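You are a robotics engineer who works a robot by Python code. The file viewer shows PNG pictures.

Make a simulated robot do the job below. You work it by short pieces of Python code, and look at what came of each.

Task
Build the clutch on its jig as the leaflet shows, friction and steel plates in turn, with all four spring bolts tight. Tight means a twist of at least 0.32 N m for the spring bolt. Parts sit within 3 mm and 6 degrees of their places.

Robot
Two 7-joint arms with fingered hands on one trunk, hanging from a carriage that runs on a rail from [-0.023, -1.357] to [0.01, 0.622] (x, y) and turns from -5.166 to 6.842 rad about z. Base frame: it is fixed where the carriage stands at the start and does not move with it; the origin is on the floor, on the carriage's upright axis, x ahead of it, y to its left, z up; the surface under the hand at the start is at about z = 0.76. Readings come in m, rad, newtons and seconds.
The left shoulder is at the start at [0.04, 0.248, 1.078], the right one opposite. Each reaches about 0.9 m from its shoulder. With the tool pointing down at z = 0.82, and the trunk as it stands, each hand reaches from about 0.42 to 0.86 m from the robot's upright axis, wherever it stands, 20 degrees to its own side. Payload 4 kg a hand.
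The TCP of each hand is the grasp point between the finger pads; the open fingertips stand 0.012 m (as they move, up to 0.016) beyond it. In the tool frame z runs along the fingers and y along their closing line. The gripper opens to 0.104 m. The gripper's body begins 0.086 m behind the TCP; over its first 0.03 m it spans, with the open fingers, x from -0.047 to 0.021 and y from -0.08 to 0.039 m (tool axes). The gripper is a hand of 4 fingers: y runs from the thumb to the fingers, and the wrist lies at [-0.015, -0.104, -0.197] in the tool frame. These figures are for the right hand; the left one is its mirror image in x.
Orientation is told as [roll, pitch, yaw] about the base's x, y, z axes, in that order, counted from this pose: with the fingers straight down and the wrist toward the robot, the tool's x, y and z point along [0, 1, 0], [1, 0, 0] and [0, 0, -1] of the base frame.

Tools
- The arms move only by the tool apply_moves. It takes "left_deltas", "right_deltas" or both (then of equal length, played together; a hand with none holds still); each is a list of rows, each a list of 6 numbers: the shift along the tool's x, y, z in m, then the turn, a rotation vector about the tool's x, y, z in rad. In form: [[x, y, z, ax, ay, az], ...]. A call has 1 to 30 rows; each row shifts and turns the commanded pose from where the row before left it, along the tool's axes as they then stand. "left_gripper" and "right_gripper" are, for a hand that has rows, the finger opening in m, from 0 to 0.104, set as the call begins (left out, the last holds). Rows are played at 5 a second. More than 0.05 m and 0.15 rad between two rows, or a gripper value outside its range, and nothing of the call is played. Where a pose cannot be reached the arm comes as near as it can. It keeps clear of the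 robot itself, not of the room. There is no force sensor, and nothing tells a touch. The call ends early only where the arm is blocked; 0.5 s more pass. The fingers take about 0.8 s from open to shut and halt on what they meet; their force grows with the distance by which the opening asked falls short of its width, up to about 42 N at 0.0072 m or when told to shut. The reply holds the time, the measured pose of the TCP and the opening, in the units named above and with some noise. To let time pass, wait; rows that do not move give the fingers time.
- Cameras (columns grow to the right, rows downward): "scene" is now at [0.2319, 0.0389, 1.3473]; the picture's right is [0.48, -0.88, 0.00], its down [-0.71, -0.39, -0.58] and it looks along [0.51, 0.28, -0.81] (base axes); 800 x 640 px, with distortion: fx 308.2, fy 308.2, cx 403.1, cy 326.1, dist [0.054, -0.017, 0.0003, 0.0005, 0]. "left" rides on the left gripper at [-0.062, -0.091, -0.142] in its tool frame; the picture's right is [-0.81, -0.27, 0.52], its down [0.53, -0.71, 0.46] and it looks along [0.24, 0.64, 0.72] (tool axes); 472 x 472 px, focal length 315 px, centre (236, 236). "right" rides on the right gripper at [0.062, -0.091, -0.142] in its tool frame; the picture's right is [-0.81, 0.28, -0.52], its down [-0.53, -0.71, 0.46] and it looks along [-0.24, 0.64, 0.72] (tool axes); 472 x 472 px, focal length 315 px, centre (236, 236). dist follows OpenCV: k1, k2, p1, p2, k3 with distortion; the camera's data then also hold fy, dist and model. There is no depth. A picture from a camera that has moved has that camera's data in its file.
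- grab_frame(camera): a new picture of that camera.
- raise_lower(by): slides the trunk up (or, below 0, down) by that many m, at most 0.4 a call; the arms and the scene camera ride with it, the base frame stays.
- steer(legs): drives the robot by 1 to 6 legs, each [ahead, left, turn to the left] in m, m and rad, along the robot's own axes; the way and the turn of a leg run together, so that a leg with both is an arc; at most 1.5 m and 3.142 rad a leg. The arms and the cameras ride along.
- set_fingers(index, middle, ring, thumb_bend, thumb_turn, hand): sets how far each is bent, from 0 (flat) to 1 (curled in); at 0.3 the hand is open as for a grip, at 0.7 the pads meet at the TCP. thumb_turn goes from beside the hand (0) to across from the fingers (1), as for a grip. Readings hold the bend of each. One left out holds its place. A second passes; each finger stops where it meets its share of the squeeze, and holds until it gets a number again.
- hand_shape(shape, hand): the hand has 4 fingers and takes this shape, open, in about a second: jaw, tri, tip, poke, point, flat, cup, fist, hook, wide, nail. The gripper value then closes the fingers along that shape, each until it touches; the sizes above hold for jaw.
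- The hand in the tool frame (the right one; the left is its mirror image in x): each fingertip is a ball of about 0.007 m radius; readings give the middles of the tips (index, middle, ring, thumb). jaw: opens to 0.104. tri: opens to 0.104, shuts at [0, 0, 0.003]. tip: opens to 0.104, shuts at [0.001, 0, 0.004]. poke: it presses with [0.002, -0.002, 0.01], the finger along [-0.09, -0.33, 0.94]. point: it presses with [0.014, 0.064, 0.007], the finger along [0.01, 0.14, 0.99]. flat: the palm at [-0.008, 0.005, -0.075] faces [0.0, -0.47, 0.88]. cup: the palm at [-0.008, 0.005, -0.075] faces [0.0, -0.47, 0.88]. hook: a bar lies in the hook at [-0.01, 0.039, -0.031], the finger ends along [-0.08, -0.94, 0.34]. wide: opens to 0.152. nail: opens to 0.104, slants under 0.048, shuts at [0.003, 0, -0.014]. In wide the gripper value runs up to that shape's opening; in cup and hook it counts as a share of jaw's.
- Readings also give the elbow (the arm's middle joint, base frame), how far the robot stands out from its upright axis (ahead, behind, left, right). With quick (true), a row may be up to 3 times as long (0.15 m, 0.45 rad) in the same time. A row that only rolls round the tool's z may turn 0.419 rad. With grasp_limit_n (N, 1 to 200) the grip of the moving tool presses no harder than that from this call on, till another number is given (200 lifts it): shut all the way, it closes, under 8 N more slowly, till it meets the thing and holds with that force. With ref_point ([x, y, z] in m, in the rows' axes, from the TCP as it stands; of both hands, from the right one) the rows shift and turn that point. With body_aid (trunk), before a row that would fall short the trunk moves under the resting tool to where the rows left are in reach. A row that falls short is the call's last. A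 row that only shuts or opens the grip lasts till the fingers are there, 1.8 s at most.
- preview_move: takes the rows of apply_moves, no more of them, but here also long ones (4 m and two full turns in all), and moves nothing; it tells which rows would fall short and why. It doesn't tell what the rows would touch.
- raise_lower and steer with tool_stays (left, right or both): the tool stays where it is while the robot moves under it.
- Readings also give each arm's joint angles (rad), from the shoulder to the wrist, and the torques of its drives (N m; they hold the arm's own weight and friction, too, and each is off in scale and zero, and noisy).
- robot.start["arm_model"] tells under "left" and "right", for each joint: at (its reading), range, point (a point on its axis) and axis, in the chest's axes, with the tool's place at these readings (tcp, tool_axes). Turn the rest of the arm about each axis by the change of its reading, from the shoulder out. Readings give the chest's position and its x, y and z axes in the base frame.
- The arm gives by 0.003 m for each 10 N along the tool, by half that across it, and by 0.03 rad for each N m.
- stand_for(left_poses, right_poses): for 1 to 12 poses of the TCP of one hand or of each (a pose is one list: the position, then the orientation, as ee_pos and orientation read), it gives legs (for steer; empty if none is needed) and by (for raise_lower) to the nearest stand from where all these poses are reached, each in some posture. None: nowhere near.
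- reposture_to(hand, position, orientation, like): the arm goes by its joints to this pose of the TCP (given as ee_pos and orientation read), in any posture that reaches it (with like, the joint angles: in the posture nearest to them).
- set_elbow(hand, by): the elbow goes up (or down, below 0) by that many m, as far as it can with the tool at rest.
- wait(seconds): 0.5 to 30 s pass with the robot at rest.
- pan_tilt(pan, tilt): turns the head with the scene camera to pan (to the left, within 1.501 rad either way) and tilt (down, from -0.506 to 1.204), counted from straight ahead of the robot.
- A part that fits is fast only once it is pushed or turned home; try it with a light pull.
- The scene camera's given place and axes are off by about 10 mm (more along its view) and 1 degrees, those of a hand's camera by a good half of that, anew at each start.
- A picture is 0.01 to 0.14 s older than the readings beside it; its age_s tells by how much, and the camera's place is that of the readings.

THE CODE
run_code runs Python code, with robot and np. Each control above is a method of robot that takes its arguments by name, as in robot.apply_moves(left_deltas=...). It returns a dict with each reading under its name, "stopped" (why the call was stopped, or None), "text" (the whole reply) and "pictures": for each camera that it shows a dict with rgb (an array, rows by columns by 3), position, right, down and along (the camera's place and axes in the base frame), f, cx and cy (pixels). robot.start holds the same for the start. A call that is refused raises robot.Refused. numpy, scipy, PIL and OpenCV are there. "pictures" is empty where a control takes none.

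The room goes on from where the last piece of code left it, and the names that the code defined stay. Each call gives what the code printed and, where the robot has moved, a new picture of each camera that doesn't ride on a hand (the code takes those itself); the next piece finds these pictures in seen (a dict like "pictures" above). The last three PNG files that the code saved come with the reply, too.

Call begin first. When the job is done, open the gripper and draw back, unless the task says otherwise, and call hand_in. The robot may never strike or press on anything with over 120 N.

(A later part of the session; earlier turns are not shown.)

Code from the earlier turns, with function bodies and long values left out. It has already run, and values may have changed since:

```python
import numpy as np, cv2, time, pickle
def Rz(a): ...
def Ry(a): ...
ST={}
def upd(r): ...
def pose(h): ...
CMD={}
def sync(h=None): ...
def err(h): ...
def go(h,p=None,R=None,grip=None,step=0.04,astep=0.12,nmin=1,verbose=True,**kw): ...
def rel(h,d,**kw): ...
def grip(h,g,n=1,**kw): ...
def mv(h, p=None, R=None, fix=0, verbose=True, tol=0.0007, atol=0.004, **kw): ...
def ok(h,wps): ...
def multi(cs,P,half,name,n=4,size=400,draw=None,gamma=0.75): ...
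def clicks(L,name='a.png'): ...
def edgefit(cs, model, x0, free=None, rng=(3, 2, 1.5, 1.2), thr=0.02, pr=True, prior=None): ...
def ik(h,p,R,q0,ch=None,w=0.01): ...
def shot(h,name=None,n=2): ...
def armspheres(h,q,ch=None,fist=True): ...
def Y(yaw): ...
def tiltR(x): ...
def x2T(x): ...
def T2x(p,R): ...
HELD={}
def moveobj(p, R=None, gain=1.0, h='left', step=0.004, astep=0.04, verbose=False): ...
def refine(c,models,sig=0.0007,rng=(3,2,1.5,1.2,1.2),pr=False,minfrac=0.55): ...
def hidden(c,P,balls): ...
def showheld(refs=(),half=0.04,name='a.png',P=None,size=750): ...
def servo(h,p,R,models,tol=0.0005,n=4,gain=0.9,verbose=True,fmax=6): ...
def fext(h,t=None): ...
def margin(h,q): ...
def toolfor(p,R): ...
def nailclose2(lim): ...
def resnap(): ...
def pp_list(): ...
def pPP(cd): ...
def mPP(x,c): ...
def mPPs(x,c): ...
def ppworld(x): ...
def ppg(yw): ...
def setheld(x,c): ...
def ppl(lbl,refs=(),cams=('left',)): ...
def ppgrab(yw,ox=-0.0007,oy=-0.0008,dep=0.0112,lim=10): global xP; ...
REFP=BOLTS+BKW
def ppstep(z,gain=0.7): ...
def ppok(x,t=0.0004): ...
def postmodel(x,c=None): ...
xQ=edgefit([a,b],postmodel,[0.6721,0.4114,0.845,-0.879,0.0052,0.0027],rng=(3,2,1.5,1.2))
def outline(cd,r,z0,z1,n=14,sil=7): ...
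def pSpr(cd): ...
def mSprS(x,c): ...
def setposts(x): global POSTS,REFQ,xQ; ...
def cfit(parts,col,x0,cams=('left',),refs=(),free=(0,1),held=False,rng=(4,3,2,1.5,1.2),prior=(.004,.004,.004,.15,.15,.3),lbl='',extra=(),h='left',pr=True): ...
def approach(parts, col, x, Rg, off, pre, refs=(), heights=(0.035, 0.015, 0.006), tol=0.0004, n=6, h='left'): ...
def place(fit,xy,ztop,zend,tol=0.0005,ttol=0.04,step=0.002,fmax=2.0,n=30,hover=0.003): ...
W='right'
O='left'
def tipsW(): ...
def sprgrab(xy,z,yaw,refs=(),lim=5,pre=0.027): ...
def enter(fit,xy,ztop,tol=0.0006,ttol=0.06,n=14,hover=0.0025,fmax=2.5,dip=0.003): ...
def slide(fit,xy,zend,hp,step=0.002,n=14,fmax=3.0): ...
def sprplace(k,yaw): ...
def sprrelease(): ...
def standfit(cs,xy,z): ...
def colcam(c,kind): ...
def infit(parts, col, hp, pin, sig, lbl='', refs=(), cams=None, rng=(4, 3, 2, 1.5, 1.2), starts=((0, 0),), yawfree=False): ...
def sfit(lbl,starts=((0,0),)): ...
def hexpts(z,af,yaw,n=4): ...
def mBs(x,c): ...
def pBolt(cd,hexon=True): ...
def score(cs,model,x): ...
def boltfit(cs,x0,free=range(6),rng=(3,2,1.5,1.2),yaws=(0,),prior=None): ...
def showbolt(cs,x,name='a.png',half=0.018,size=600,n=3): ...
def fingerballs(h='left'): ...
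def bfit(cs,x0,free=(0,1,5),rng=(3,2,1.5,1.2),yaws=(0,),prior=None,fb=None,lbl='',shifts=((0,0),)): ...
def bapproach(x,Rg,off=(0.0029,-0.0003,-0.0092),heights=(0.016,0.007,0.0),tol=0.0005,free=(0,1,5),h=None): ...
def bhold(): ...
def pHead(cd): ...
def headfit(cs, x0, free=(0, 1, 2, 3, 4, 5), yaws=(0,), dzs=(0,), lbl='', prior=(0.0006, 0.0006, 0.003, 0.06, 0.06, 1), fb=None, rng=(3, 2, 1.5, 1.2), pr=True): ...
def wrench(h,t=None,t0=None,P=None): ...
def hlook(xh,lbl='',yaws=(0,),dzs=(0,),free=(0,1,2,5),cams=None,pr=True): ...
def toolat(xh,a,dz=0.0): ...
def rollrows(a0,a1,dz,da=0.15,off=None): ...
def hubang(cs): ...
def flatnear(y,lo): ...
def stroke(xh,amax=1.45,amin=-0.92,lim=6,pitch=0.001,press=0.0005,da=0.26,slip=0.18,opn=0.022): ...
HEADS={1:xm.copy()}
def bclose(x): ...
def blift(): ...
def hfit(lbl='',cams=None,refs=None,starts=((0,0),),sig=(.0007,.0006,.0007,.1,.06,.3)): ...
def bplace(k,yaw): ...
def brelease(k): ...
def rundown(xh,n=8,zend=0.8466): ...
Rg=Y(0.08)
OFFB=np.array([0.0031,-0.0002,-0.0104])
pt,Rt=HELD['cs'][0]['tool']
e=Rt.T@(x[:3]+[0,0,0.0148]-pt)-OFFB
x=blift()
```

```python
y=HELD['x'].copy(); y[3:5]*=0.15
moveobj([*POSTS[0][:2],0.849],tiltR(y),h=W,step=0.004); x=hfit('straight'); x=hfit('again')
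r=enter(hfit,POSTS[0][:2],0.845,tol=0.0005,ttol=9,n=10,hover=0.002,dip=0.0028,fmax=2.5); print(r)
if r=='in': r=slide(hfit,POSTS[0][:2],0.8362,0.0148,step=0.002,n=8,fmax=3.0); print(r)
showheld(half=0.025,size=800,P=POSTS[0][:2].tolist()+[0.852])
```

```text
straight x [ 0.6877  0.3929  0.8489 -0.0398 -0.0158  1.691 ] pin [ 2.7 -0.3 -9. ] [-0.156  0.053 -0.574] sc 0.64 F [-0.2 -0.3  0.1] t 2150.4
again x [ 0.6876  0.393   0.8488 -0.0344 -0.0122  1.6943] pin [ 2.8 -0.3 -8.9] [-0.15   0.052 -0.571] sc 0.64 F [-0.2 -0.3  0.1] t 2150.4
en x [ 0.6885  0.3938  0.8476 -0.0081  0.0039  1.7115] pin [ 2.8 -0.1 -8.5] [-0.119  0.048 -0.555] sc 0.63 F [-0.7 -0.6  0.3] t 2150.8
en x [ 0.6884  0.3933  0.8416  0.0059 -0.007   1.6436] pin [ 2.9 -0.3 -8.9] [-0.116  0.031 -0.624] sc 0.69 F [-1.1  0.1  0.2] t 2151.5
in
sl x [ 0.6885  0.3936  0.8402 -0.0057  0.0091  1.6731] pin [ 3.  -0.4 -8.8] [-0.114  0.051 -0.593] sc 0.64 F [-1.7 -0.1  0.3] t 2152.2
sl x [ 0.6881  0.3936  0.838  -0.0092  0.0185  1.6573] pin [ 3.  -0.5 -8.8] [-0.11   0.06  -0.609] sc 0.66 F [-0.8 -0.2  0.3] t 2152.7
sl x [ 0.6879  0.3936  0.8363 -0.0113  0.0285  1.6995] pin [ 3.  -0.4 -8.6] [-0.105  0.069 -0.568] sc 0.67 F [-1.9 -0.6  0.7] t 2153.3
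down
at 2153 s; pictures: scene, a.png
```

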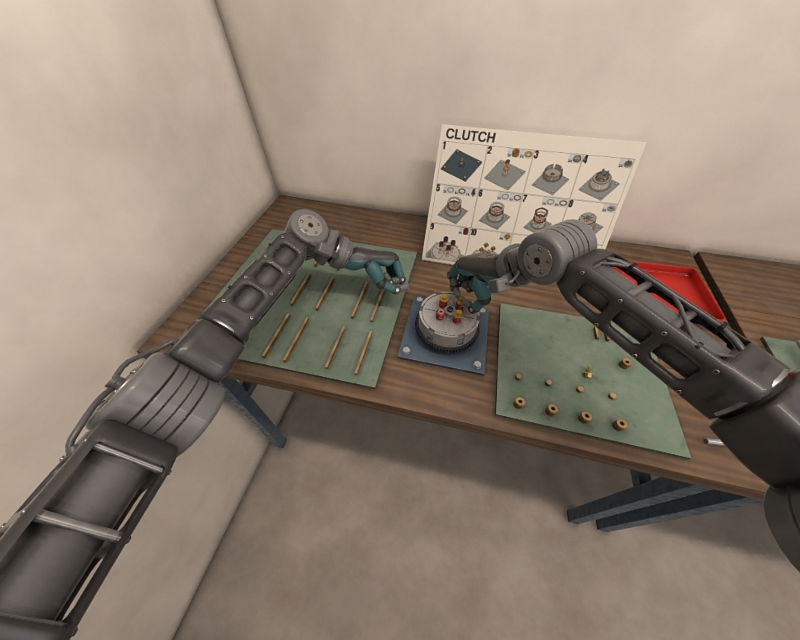

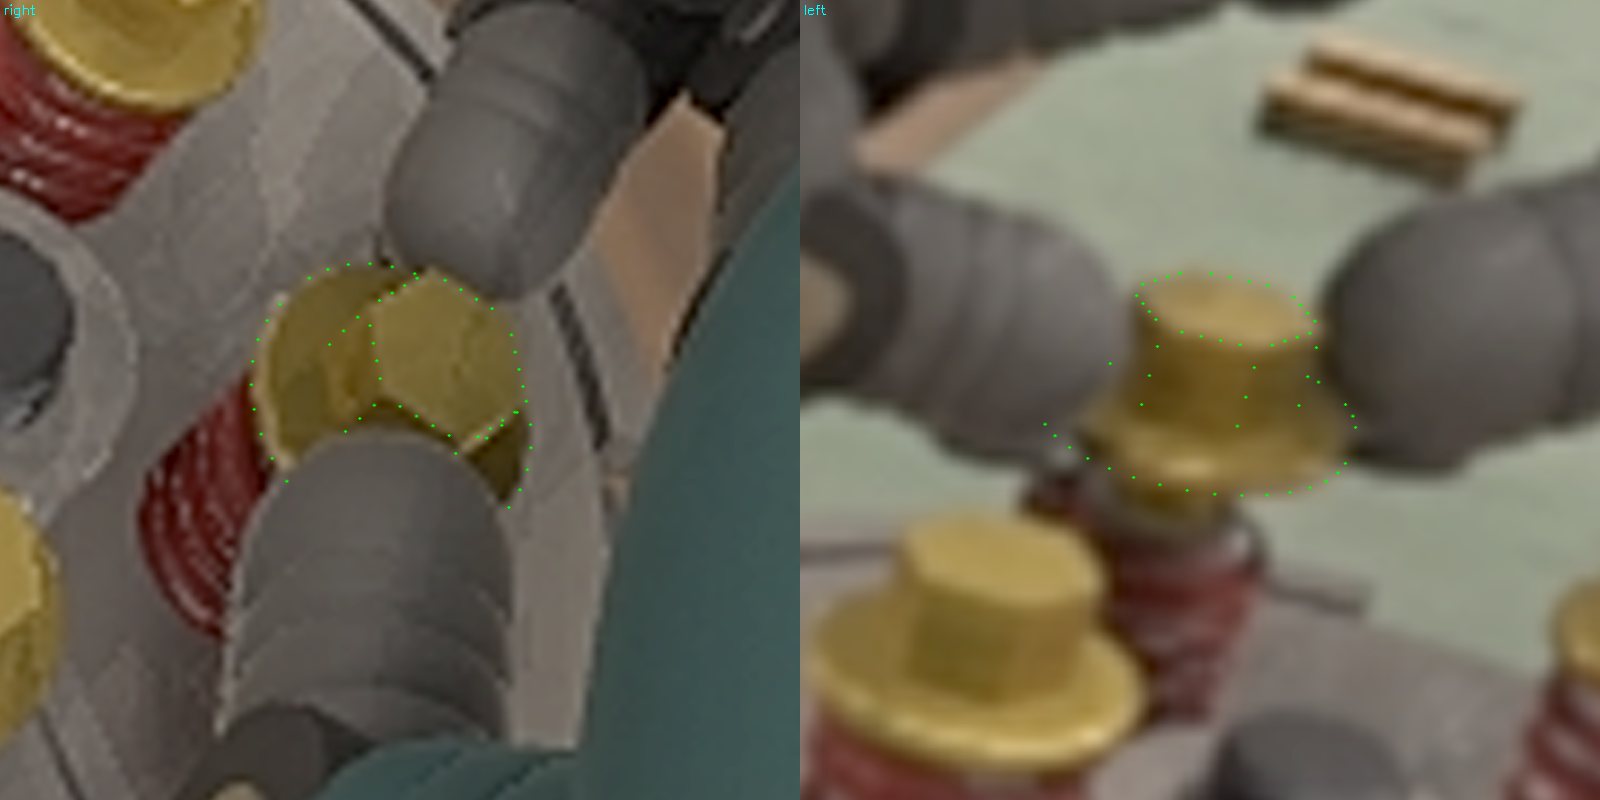

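```python
code='''
def rundown(xh,n=8,zend=0.8466):
    for i in range(n):
        last=xh[2]<zend-0.0001
        xh,xm=stroke(xh,amin=0.1 if last else -0.92,opn=0.019)
        if xm[2]<zend: break
    return xh,xm
'''
open('/workdir/runs/start0/lib30.py','a').write(code); exec(code)
xh=brelease(0); xh[3:5]=0
sync(W); rel(W,[0,0,0.02],step=0.015,verbose=False)
upd(robot.hand_shape(shape='tip',hand=W)); grip(W,0.019,n=2,verbose=False,grasp_limit_n=5); print(tipsW())
P=np.array([*xh[:2],0.862]); print(ok(W,[(P+[0,0,0.02],Y(a)) for a in (0.7,1.45,0.7,0,-0.92)]))
mv(W,toolat(xh,0.7,0.012),Y(0.7),step=0.015)
xh,xm=rundown(xh,n=7)
showheld(half=0.025,size=700)
```

```text
[  2.2  21.8 -14.8   1.9 -23.2 -14.2]
 head [0.6886 0.3939 0.8502 0.0152 0.0174 1.6733] yaw60 35.9 sc 0.73
hub -0.8225351566783659
[  1.2  12.    2.5   2.  -14.4   2.7]
True
right p [0.6904 0.3925 0.8737] o [ 0.    -0.002  0.705] gap 0.0186 err mm [ 1.3 -1.2 -0.3] mrad [ 1. -2.  5.] t 2160.8
z 0.8501 xy [0.6887 0.3938] flat 0.61 (exp 0.63) sc 0.67 hub -0.817 to -0.92 F [-0.1 -0.   1.1] [  1.1   9.6  -0.7 -11.1] [  1.1   9.6  -0.7 -11.1] t 2168
z 0.8502 xy [0.6887 0.3939] flat 1.35 (exp 1.35) sc 0.69 hub -0.827 to -0.92 F [-0.1 -0.7  1.2] [  1.2   9.2   0.2 -11. ] [  1.3  10.6   0.6 -10. ] t 2177
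z 0.8498 xy [0.6887 0.394 ] flat 1.30 (exp 1.35) sc 0.72 hub -0.817 to -0.92 F [ 0.2 -0.2 -0.3] [  1.2   9.8   0.9 -10.9] [  0.9   9.    0.9 -10.9] t 2187
z 0.8496 xy [0.6885 0.3937] flat 1.21 (exp 1.35) sc 0.65 hub -0.829 to -0.92 F [-1.4 -0.7  0.5] [  1.1   8.2   0.  -11.6] [  1.2   8.8   0.1 -11.5] t 2197
z 0.8490 xy [0.6888 0.3939] flat 1.35 (exp 1.35) sc 0.68 hub -0.815 to -0.92 F [0.9 0.5 1.9] [  1.4  10.1  -0.4 -10.3] [ 1.4 10.1 -0.9 -9.5] t 2207
z 0.8487 xy [0.6886 0.3939] flat 1.27 (exp 1.35) sc 0.69 hub -0.832 to -0.92 F [-0.1 -0.5  0.5] [  1.3   8.5  -0.7 -10.9] [  1.3  10.   -0.7 -10.9] t 2217
z 0.8482 xy [0.6888 0.3941] flat 1.36 (exp 1.35) sc 0.71 hub -0.819 to -0.92 F [-1.3 -0.6  0.9] [  0.7  10.4   0.  -10.3] [  1.4   9.2  -0.4 -11.5] t 2227
at 2227 s; pictures: scene, b.png, a.png
```

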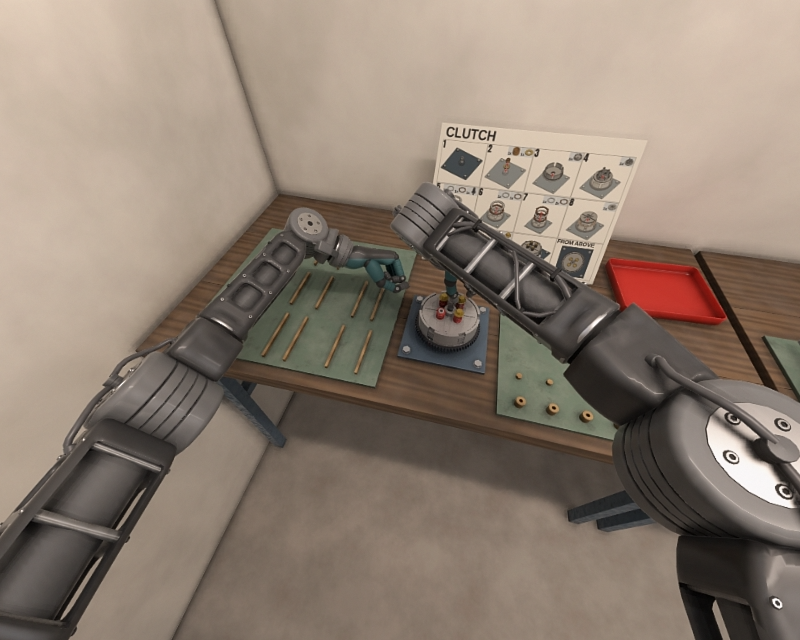

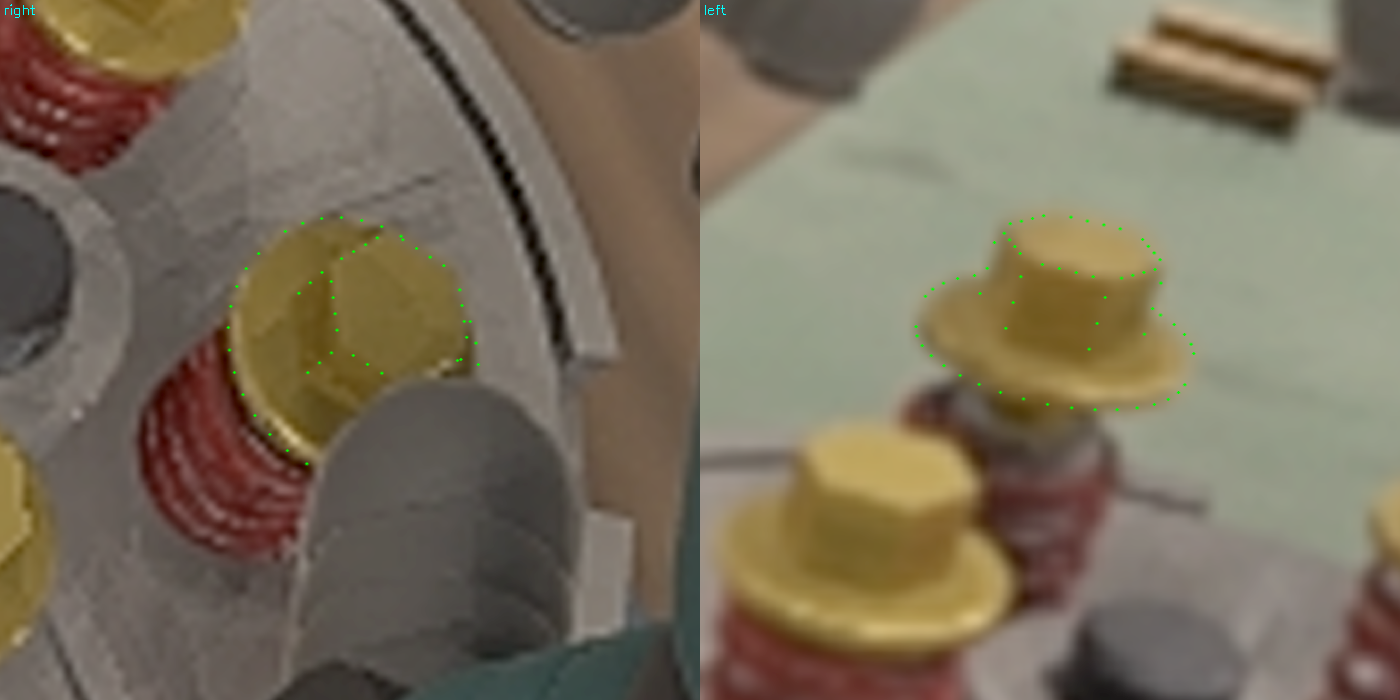

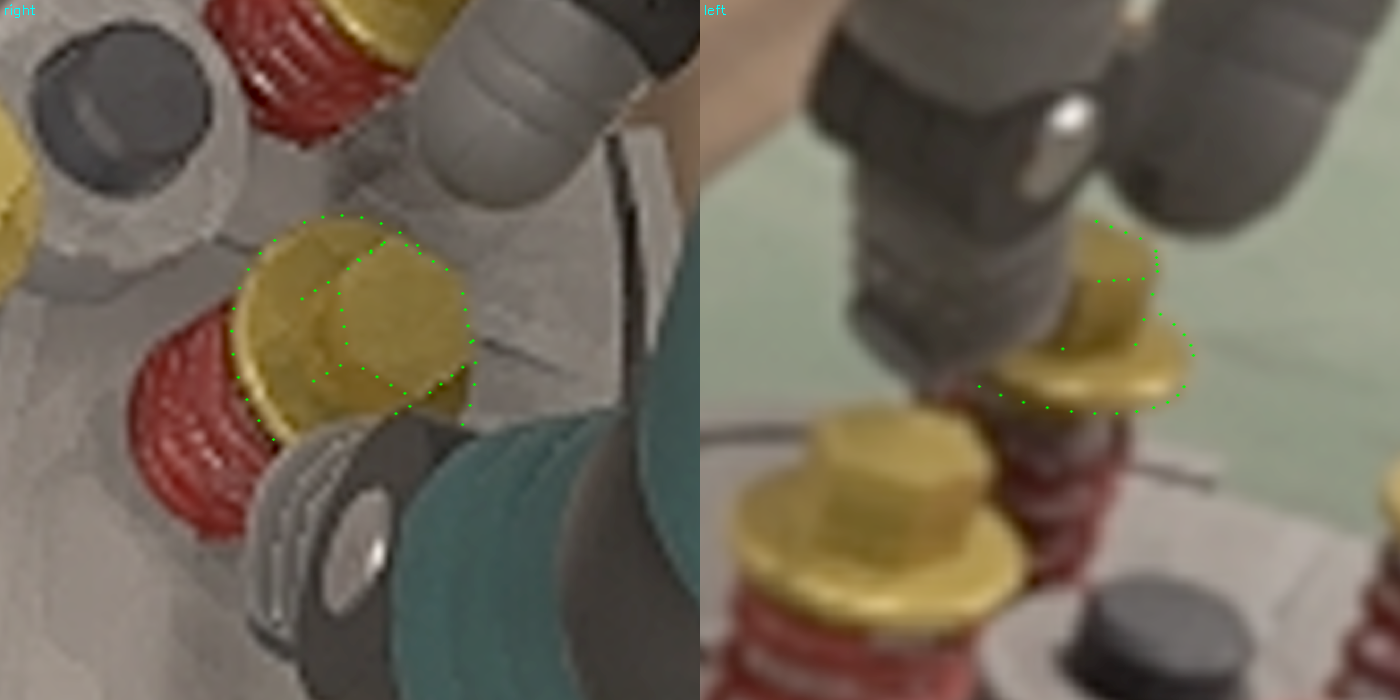

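```python
xh,xm=rundown(xh,n=7); showheld(half=0.025,size=700)
```

```text
z 0.8485 xy [0.6888 0.394 ] flat 1.39 (exp 1.35) sc 0.70 hub -0.813 to -0.92 F [-1.3  0.4  0.6] [ 0.9 10.4  0.1 -9.7] [  0.9  10.4  -0.8 -10. ] t 2235
z 0.8478 xy [0.6889 0.3941] flat 1.29 (exp 1.35) sc 0.72 hub -0.821 to -0.92 F [ 0.2 -0.1  2.1] [  0.7   8.3   0.7 -11.2] [  0.6   9.3  -1.  -12.9] t 2244
z 0.8475 xy [0.6888 0.3941] flat 1.33 (exp 1.35) sc 0.71 hub -0.823 to -0.92 F [-1.1  0.2  0.6] [  0.8   8.9   0.  -11.1] [  0.8   8.9  -0.9 -11.1] t 2254
z 0.8470 xy [0.6889 0.3941] flat 1.32 (exp 1.35) sc 0.68 hub -0.813 to -0.92 F [-2.6 -0.5  3.4] [  1.5   9.7   0.  -11. ] [  1.1   8.7   0.  -11. ] t 2264
z 0.8469 xy [0.6888 0.3941] flat 1.34 (exp 1.35) sc 0.70 hub -0.794 to -0.92 F [-0.5  0.4 -0.4] [ 0.9 10.4  0.6 -9.9] [  0.9  10.4  -1.  -10.9] t 2274
z 0.8467 xy [0.6886 0.394 ] flat 1.27 (exp 1.35) sc 0.67 hub -0.825 to -0.92 F [-3.5 -2.1  3.1] [  0.4   9.8   0.  -11.7] [ 0.8  6.9 -3.3 -7.3] t 2282
z 0.8466 xy [0.6887 0.394 ] flat 1.13 (exp 1.35) sc 0.75 hub -0.787 to 0.10 F [-0.1 -2.6  1. ] [  1.7  10.2  -0.1 -10.9] [ 1.7 10.2 -1.4 -9.7] t 2290
at 2290 s; pictures: scene, a.png
```

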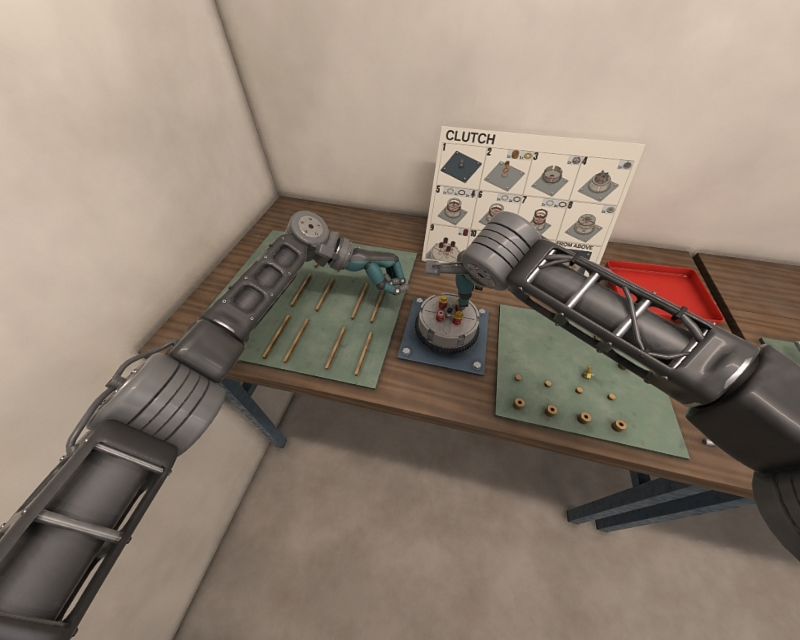

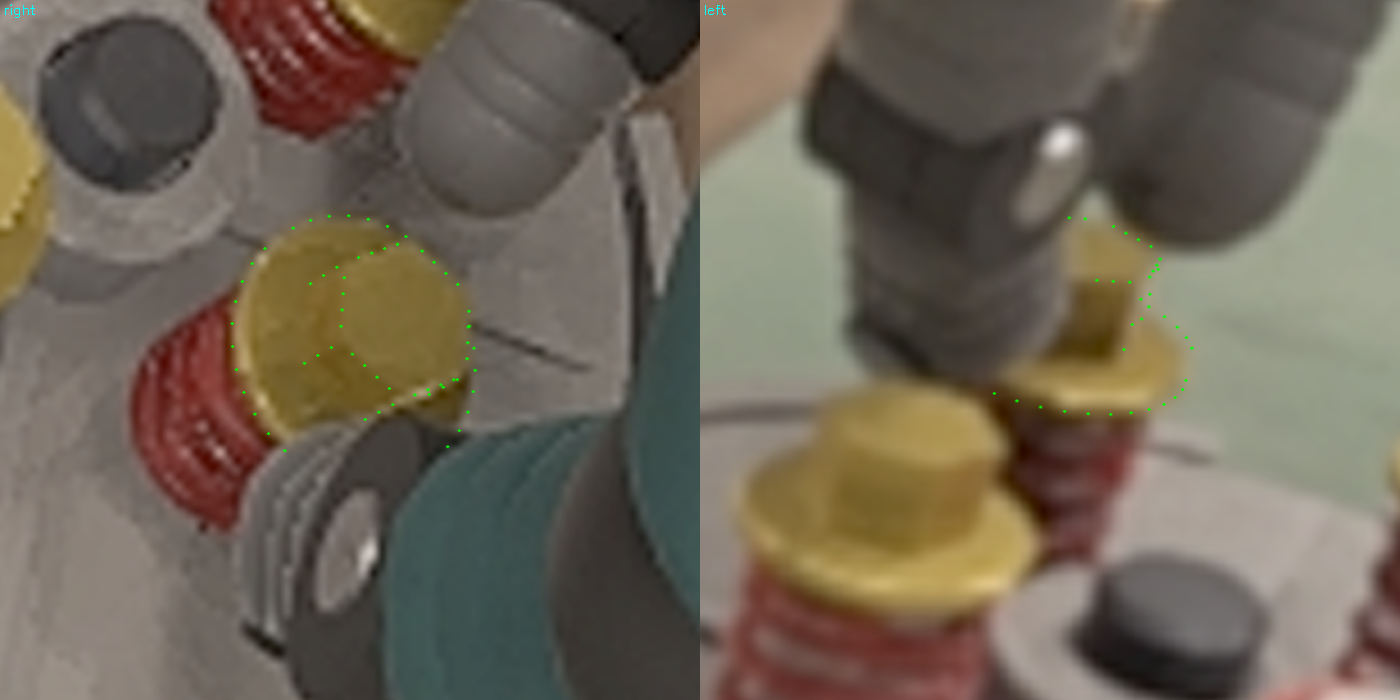

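```python
sync(W); rel(W,[0,0,0.025],step=0.012,verbose=False); mv(W,CMD[W][0]+[-0.02,0,0.0],Y(0.0),astep=0.15)
cs=[refine(shot(h),REFP) for h in (W,O)]; xq=edgefit(cs,postmodel,xQ,rng=(2,1.5,1.2),free=[3]); setposts(xq)
for k in (0,1,3): HEADS[k]=headfit(cs,[*POSTS[k][:2],0.8464,0,0,0],free=(0,1,2,5),yaws=(-0.35,0,0.35),fb=fingerballs(W),lbl=str(k))
vD2=[]
for p,a in [([0.65,0.11,0.815],0.0),([0.64,0.15,0.815],1.5),([0.61,0.16,0.815],2.3)]:
    if not ok(W,[(np.array(p)+[0,0,0.06],Y(a)),(p,Y(a))]): continue
    if pose(W)[0][1]>0.3: mv(W,[0.65,0.25,0.89],Y(0.0),verbose=False)
    mv(W,p,Y(a),astep=0.15); vD2.append(shot(W))
R_=np.array([[0,0,-1.],[0,1,0],[1,0,0]]); best=None
d=np.array([np.cos(0.0)*np.cos(0.6),0,np.sin(0.6)])  # flange -> tip
def lying(pf,head,el,spin=0):
    d=np.array([np.cos(head)*np.cos(el),np.sin(head)*np.cos(el),np.sin(el)]); yv=np.array([-np.sin(head),np.cos(head),0]); z=-d
    R=np.stack([np.cross(yv,z),yv,z],1)@Rz(spin); return T2x(np.array(pf)-z*0.0148,R)
multi([('%d'%i,c) for i,c in enumerate(vD2)],[0.622,0.129,0.777],0.025,'a.png',n=3,size=640)
```

```text
right p [0.6689 0.3924 0.8845] o [ 0.007 -0.004  0.   ] gap 0.017 err mm [-0.5 -1.1  0. ] mrad [ 7. -4.  0.] t 2292.1
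fit [ 0.6721  0.4114  0.845  -0.8074  0.0054  0.0029] n 229 med 0.55
0 head [0.689  0.3943 0.8466 0.     0.     0.0793] yaw60 4.5 sc 0.72
1 head [ 0.6894  0.4282  0.8467  0.      0.     -0.3972] yaw60 37.2 sc 0.75
3 head [ 0.6551  0.3948  0.8465  0.      0.     -0.317 ] yaw60 41.8 sc 0.60
right p [0.6446 0.1101 0.8142] o [-0.003  0.004 -0.003] gap 0.017 err mm [-5.4  0.1 -0.8] mrad [-3.  4. -3.] t 2294.7
right p [0.6423 0.1508 0.8163] o [-0.002 -0.001  1.503] gap 0.017 err mm [2.3 0.8 1.3] mrad [ 1. -2.  3.] t 2297.4
right p [0.6096 0.1596 0.8168] o [ 0.005 -0.005  2.3  ] gap 0.017 err mm [-0.4 -0.4  1.8] mrad [0. 7. 0.] t 2299.0
at 2299 s; pictures: scene, a.png
```

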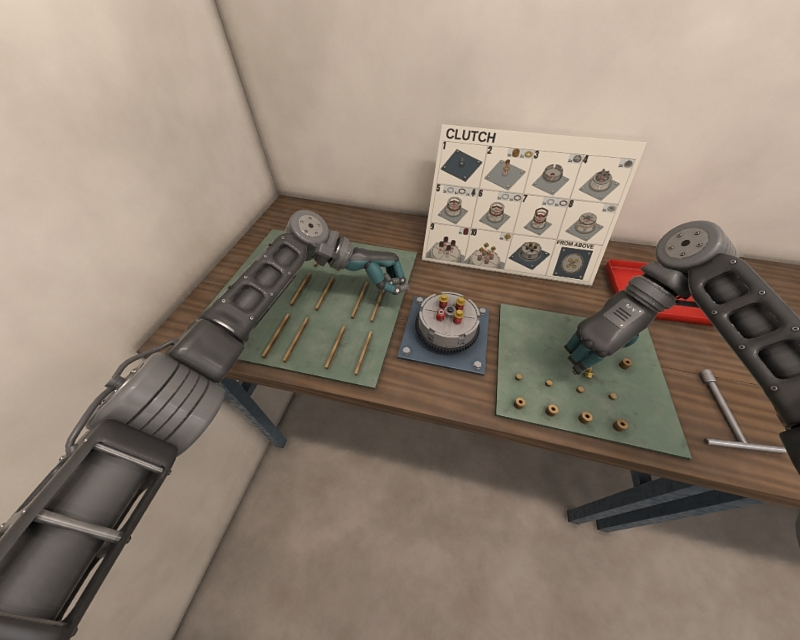

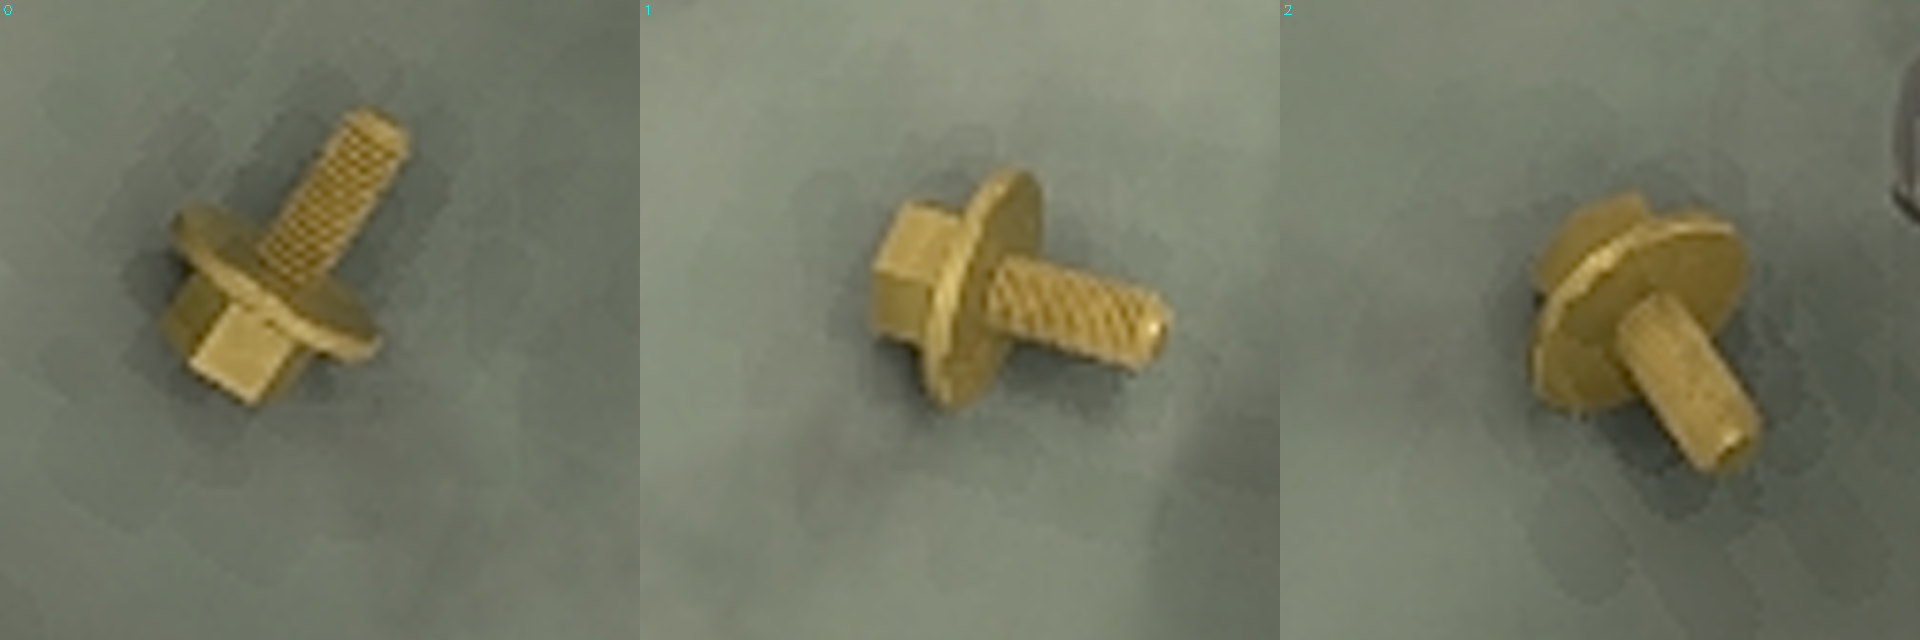

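```python
Pt=clicks([(380,128),(640+515,330),(1280+448,445)]); Pf=clicks([(277,285),(640+345,288),(1280+358,313)])
d=Pt-Pf; print(d,np.linalg.norm(d)); head=np.arctan2(d[1],d[0]); el=np.arctan2(d[2],np.hypot(d[0],d[1])); print(head,el)
xD=boltfit(vD2,lying(Pf,head,el),yaws=(0,0.26,0.52,0.78)); showbolt(vD2,xD,'a.png')
p,R=x2T(xD); d=-R[:,2]; print('flange',p+R[:,2]*0.0148,'head',np.arctan2(d[1],d[0]),'el',np.arcsin(d[2]))
q0=np.array(ST[W+'_joint angles'])
for th in (0.0,0.7,0.9,1.0):
  qq=q0.copy()
  for a in (2.3,2.0,1.57,1.2,0.8,0.4,0.0):
    Rt=Y(a)@Ry(-th); 
    if Rt[2,0]>0: Rt=Y(a)@Ry(th)
    qq,e=ik(W,[0.625,0.129,0.775],Rt,qq); X,r=armspheres(W,qq); print(th,a,'z',np.round(Rt[:,2],2),np.round(qq,2),round(e,4),margin(W,qq).min(),'low',np.round((X[:,2]-r)[4:].min(),3))
```

```text
[0.6349 0.1325 0.7835] res 0.8
[0.6231 0.1328 0.7756] res 0.6
[ 0.0118 -0.0003  0.0079] 0.014195144630026715
-0.02832740442179321 0.5864580479140745
bolt [ 0.636   0.1325  0.7831 -0.0873 -2.1294 -0.0403] sc 0.62
flange [0.6235 0.133  0.7752] head -0.04095841641498244 el 0.5604165142740931
0.0 2.3 z [ 0.  0. -1.] [ 1.47  0.43 -1.44  0.51  1.99 -1.91 -2.14] 0.0 0.1 low 0.83
0.0 2.0 z [ 0.  0. -1.] [ 1.43  0.59 -1.4   0.76  2.05 -1.72 -1.8 ] 0.0 0.29 low 0.83
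0.0 1.57 z [ 0.  0. -1.] [ 1.39  0.79 -1.38  1.07  2.06 -1.41 -1.36] 0.0 0.6 low 0.83
0.0 1.2 z [ 0.  0. -1.] [ 1.38  0.93 -1.4   1.3   1.97 -1.14 -0.95] 0.0 0.86 low 0.83
0.0 0.8 z [ 0.  0. -1.] [ 1.4   1.03 -1.45  1.51  1.72 -0.93 -0.4 ] 0.0 1.0 low 0.83
0.0 0.4 z [ 0.  0. -1.] [ 1.4   1.07 -1.47  1.67  1.33 -0.9   0.26] 0.0 0.84 low 0.83
0.0 0.0 z [ 0.  0. -1.] [ 1.4   1.04 -1.47  1.76  1.01 -1.07  0.85] 0.0 0.76 low 0.83
0.7 2.3 z [ 0.48  0.43 -0.76] [ 1.19  0.9  -1.17  1.15  2.23 -1.42 -2.42] 0.0 0.58 low 0.814
0.7 2.0 z [ 0.59  0.27 -0.76] [ 1.14  1.05 -1.18  1.41  2.19 -1.09 -2.14] 0.0 0.67 low 0.814
0.7 1.57 z [ 0.64 -0.   -0.76] [ 1.14  1.18 -1.26  1.7   1.86 -0.68 -1.54] 0.0 0.81 low 0.814
0.7 1.2 z [ 0.6  -0.23 -0.76] [ 1.06  1.18 -1.18  1.87  1.14 -0.65 -0.67] 0.0 0.64 low 0.814
0.7 0.8 z [ 0.46 -0.45 -0.76] [ 0.99  1.06 -1.11  1.95  0.61 -0.97 -0.02] 0.0 0.57 low 0.814
0.7 0.4 z [ 0.25 -0.59 -0.76] [ 1.01  0.89 -1.12  1.89  0.38 -1.36  0.31] 0.0 0.62 low 0.814
0.7 0.0 z [ 0.   -0.64 -0.76] [ 1.06  0.69 -1.13  1.73  0.28 -1.7   0.54] 0.0 0.31 low 0.814
0.9 2.3 z [ 0.58  0.52 -0.62] [ 1.08  0.96 -1.09  1.21  2.34 -1.33 -2.6 ] 0.0 0.4 low 0.783
0.9 2.0 z [ 0.71  0.33 -0.62] [ 1.01  1.12 -1.1   1.49  2.31 -0.94 -2.36] 0.0 0.56 low 0.783
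0.9 1.57 z [ 0.78 -0.   -0.62] [ 1.04  1.24 -1.23  1.8   1.84 -0.45 -1.66] 0.0 0.72 low 0.783
0.9 1.2 z [ 0.73 -0.28 -0.62] [ 0.73  1.16 -0.89  1.96  0.78 -0.6  -0.58] 0.0001 0.55 low 0.783
0.9 0.8 z [ 0.56 -0.55 -0.62] [ 0.68  0.96 -0.83  2.01  0.29 -1.04 -0.11] 0.0 0.51 low 0.783
0.9 0.4 z [ 0.31 -0.72 -0.62] [ 0.74  0.74 -0.87  1.91  0.04 -1.46  0.1 ] 0.0 0.55 low 0.771
0.9 0.0 z [ 0.   -0.78 -0.62] [ 0.84  0.52 -0.9   1.68 -0.13 -1.78  0.26] 0.0 0.23 low 0.764
1.0 2.3 z [ 0.63  0.56 -0.54] [ 1.01  0.98 -1.04  1.22  2.4  -1.29 -2.7 ] 0.0 0.3 low 0.767
1.0 2.0 z [ 0.77  0.35 -0.54] [ 0.93  1.14 -1.05  1.52  2.38 -0.88 -2.5 ] 0.0 0.48 low 0.767
1.0 1.57 z [ 0.84 -0.   -0.54] [ 1.    1.27 -1.23  1.83  1.87 -0.33 -1.77] 0.0001 0.68 low 0.767
1.0 1.2 z [ 0.78 -0.3  -0.54] [ 0.48  1.08 -0.64  1.99  0.64 -0.61 -0.65] 0.0001 0.52 low 0.767
1.0 0.8 z [ 0.6  -0.59 -0.54] [ 0.46  0.82 -0.6   2.02  0.12 -1.06 -0.28] 0.0 0.49 low 0.749
1.0 0.4 z [ 0.33 -0.78 -0.54] [ 0.56  0.58 -0.67  1.9  -0.2  -1.45 -0.1 ] 0.0 0.56 low 0.721
1.0 0.0 z [ 0.   -0.84 -0.54] [ 0.69  0.38 -0.72  1.65 -0.42 -1.75  0.05] 0.0 0.26 low 0.723
at 2299 s; pictures: a.png
```

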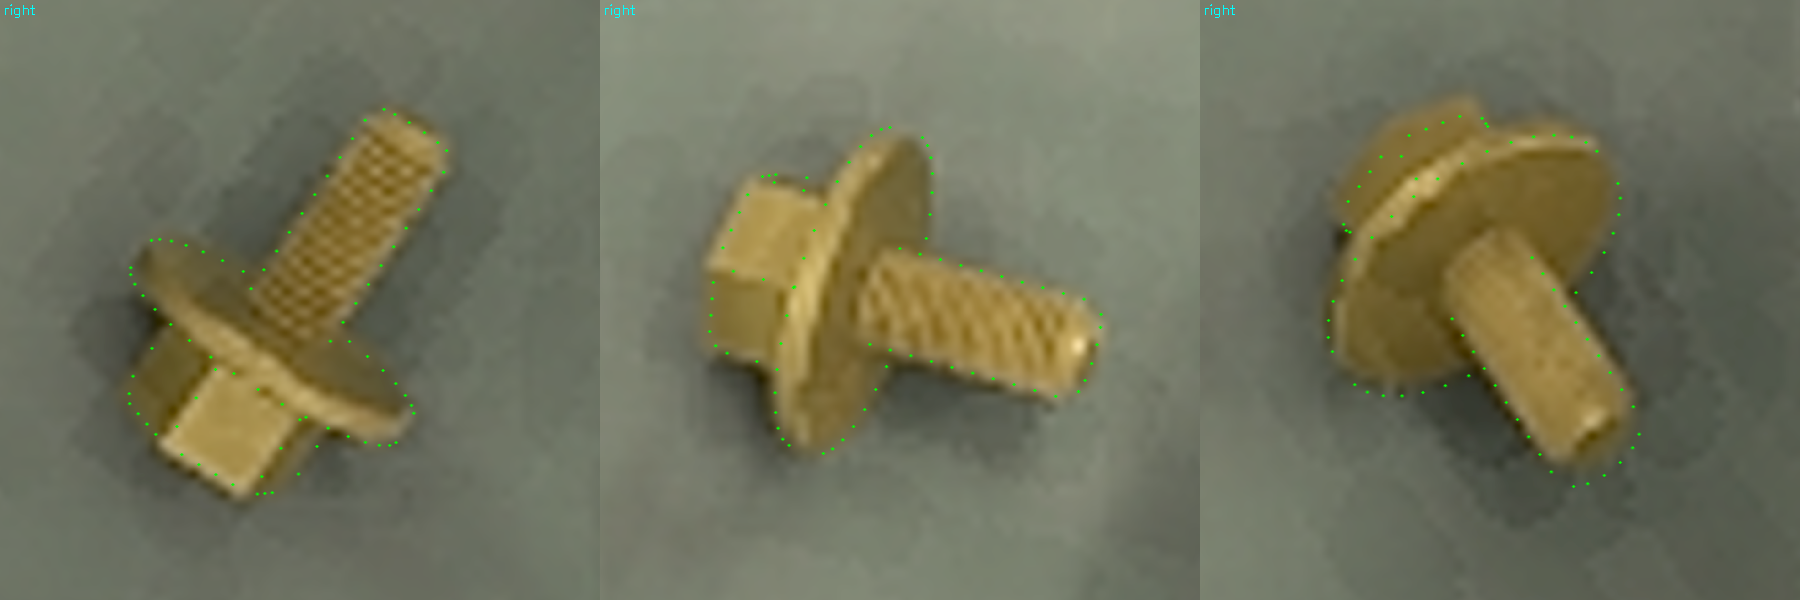

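```python
hd=-0.04; Rg=Y(hd+np.pi/2); u=np.array([np.cos(hd),np.sin(hd),0]); ez=np.array([0,0,1.])
mv(W,[0.63,0.133,0.815],Rg,astep=0.15); grip(W,0.0,n=3,verbose=False,grasp_limit_n=3); print(tipsW())
c=shot(W); p,R=x2T(xD)
code='''
def lfit(cs,x0,lbl='',els=None,heads=(0,),spins=(0,0.35,0.7),fb=None,zmat=0.768,sh=((0,0),)):
    # bolt lying on the mat; state: flange x, y, heading, elevation, spin
    def X(v): return lying([v[0],v[1],zmat+0.0095*np.cos(v[3])+0.0008*abs(np.sin(v[3]))+v[5]],v[2],v[3],v[4])
    def model(v,c):
        p,R=x2T(X(v)); P,T=c['pts']; return p+P@R.T,T@R.T
    best=None
    for el in (els or [x0[3]]):
      for dh in heads:
        for sp in spins:
          for s in sh:
            v=np.array(x0,float); v[3]=el; v[2]+=dh; v[4]+=sp; v[:2]+=s; cc=[dict(c) for c in cs]
            for rr in ((4,3),(2,1.5,1.2)):
                p,R=x2T(X(v))
                for c in cc:
                    P,T=pBolt(R.T@(c['position']-p))
                    if fb is not None: k=~hidden(c,p+P@R.T,fb); P,T=P[k],T[k]
                    c['pts']=(P,T)
                v=edgefit(cc,model,v,free=[0,1,2,3,4],rng=rr,pr=False,prior=(.003,.003,.3,.05,1,1))
            sc=score(cc,model,v)
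            if best is None or sc>best[0]: best=(sc,v,cc)
    sc,v,cc=best; x=X(v); HELD['x']=x; HELD['cs']=cc; HELD['sc']=sc; pt,Rt=cc[0]['tool']; p,R=x2T(x)
    print(lbl,'lying',np.round(v,4),'sc %.2f'%sc,'flange in tool',np.round(Rt.T@(p+R[:,2]*0.0148-pt)*1000,1),'F',np.round(fext(W),1)); return v
def lying(pf,head,el,spin=0):
    d=np.array([np.cos(head)*np.cos(el),np.sin(head)*np.cos(el),np.sin(el)]); yv=np.array([-np.sin(head),np.cos(head),0]); z=-d
    R=np.stack([np.cross(yv,z),yv,z],1)@Rz(spin); return T2x(np.array(pf)-z*0.0148,R)
'''
open('/workdir/runs/start0/lib30.py','a').write(code); exec(code)
v=lfit([c],[0.623,0.133,hd,0.58,0,0],fb=fingerballs(W))
piv=np.array([v[0],v[1],0.768])+u*0.0095*np.sin(v[3])
tp=np.array(ST[W+'_fingertips']); mid=0.5*(tp[0]+tp[3]); print(mid)
def arcp(el,s=0.012,hh=0.0164): return piv+u*(s*np.cos(el)-hh*np.sin(el))+ez*(s*np.sin(el)+hh*np.cos(el))-Rg@mid
c=servo(W,arcp(0.58)+ez*0.005,Rg,(),gain=0.7,n=4); v=lfit([shot(W)],v,fb=fingerballs(W),spins=(0,)); showheld(half=0.025,size=800,P=piv+ez*0.01)
```

```text
right p [0.6293 0.1339 0.8118] o [-0.002 -0.002  1.527] gap 0.017 err mm [-0.7  0.9 -3.2] mrad [ 2. -2. -4.] t 2300.7
[ 1.3  3.3  4.5  0.2 -7.8  3.1]
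 lying [ 0.6222  0.1326 -0.0227  0.5622  0.0322  0.    ] sc 0.79 flange in tool [ 6.4 -1.  35.5] F [-0.1 -0.3 -0.3]
[ 0.0008 -0.0022  0.0038]
  servo err mm [-0.6 -1.4 14.9] mrad [ 3. -3. -2.] F [-0.1 -0.3 -0.3]
  servo err mm [ 2.3 -0.3  5.8] mrad [ 4. -2. -2.] F [-0.3 -0.3 -0.2]
  servo err mm [0.3 0.7 1.6] mrad [ 3. -4. -2.] F [-0.3 -0.3 -0.1]
  servo err mm [ 0.6 -0.5  0.6] mrad [ 3. -3. -2.] F [-0.3 -0.5  0.4]
  servo err mm [-0.   0.5 -0.3] mrad [ 3. -4. -1.] F [-0.6 -0.7  0.6]
 lying [ 0.6229  0.1333 -0.0491  0.5802 -0.003   0.    ] sc 0.74 flange in tool [ 6.2 -2.1 20.4] F [-0.6 -0.7  0.6]
at 2308 s; pictures: scene, a.png
```

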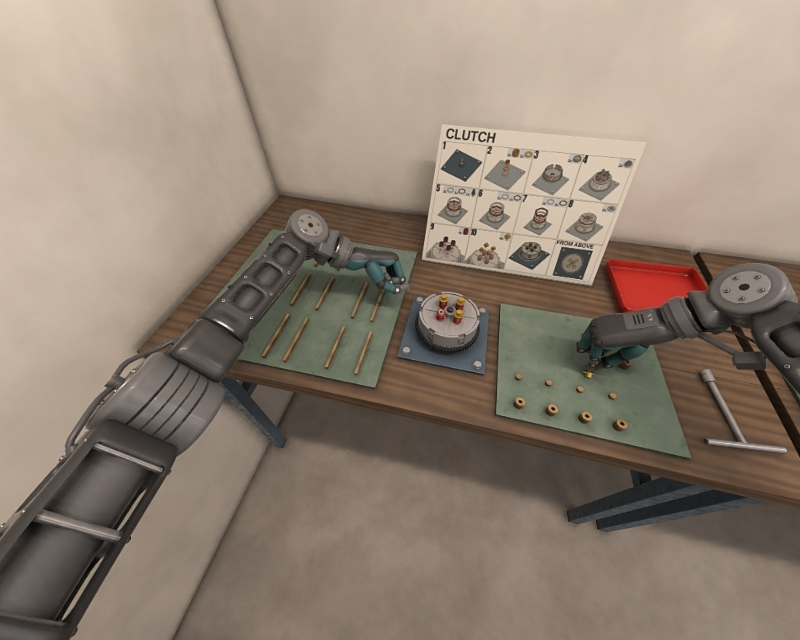

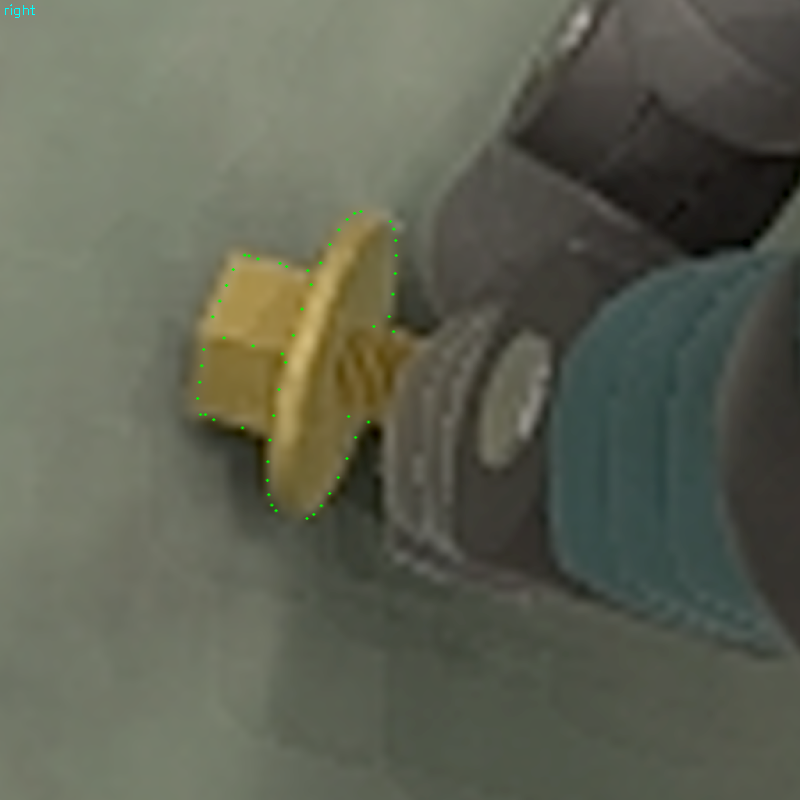

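```python
ims=[]; piv=np.array([v[0],v[1],0.768])+u*0.0095*np.sin(v[3])
for el in (0.5,0.3,0.1,-0.1,-0.25):
    go(W,arcp(el,s=0.0115),Rg,step=0.002,verbose=False); c=shot(W); ims.append(('%.2f'%el,c)); F=fext(W); print(el,np.round(F,1),np.round(err(W)[0]*1000,1))
    if F[2]>4: break
multi(ims,piv+ez*0.008+u*0.004,0.025,'a.png',n=3,size=600)
```

```text
0.5 [-0.3 -0.6  0.4] [-1.3 -0.7  0.1]
0.3 [0.2 0.1 0.3] [-1.4 -0.9 -0.2]
0.1 [-0.1 -0.1  0.4] [-1.4 -1.2  1. ]
-0.1 [-0.1 -0.2 -0. ] [-2.1 -0.8 -0.6]
-0.25 [-0.3  0.  -0.5] [-1.  -0.1 -0. ]
at 2315 s; pictures: scene, a.png
```

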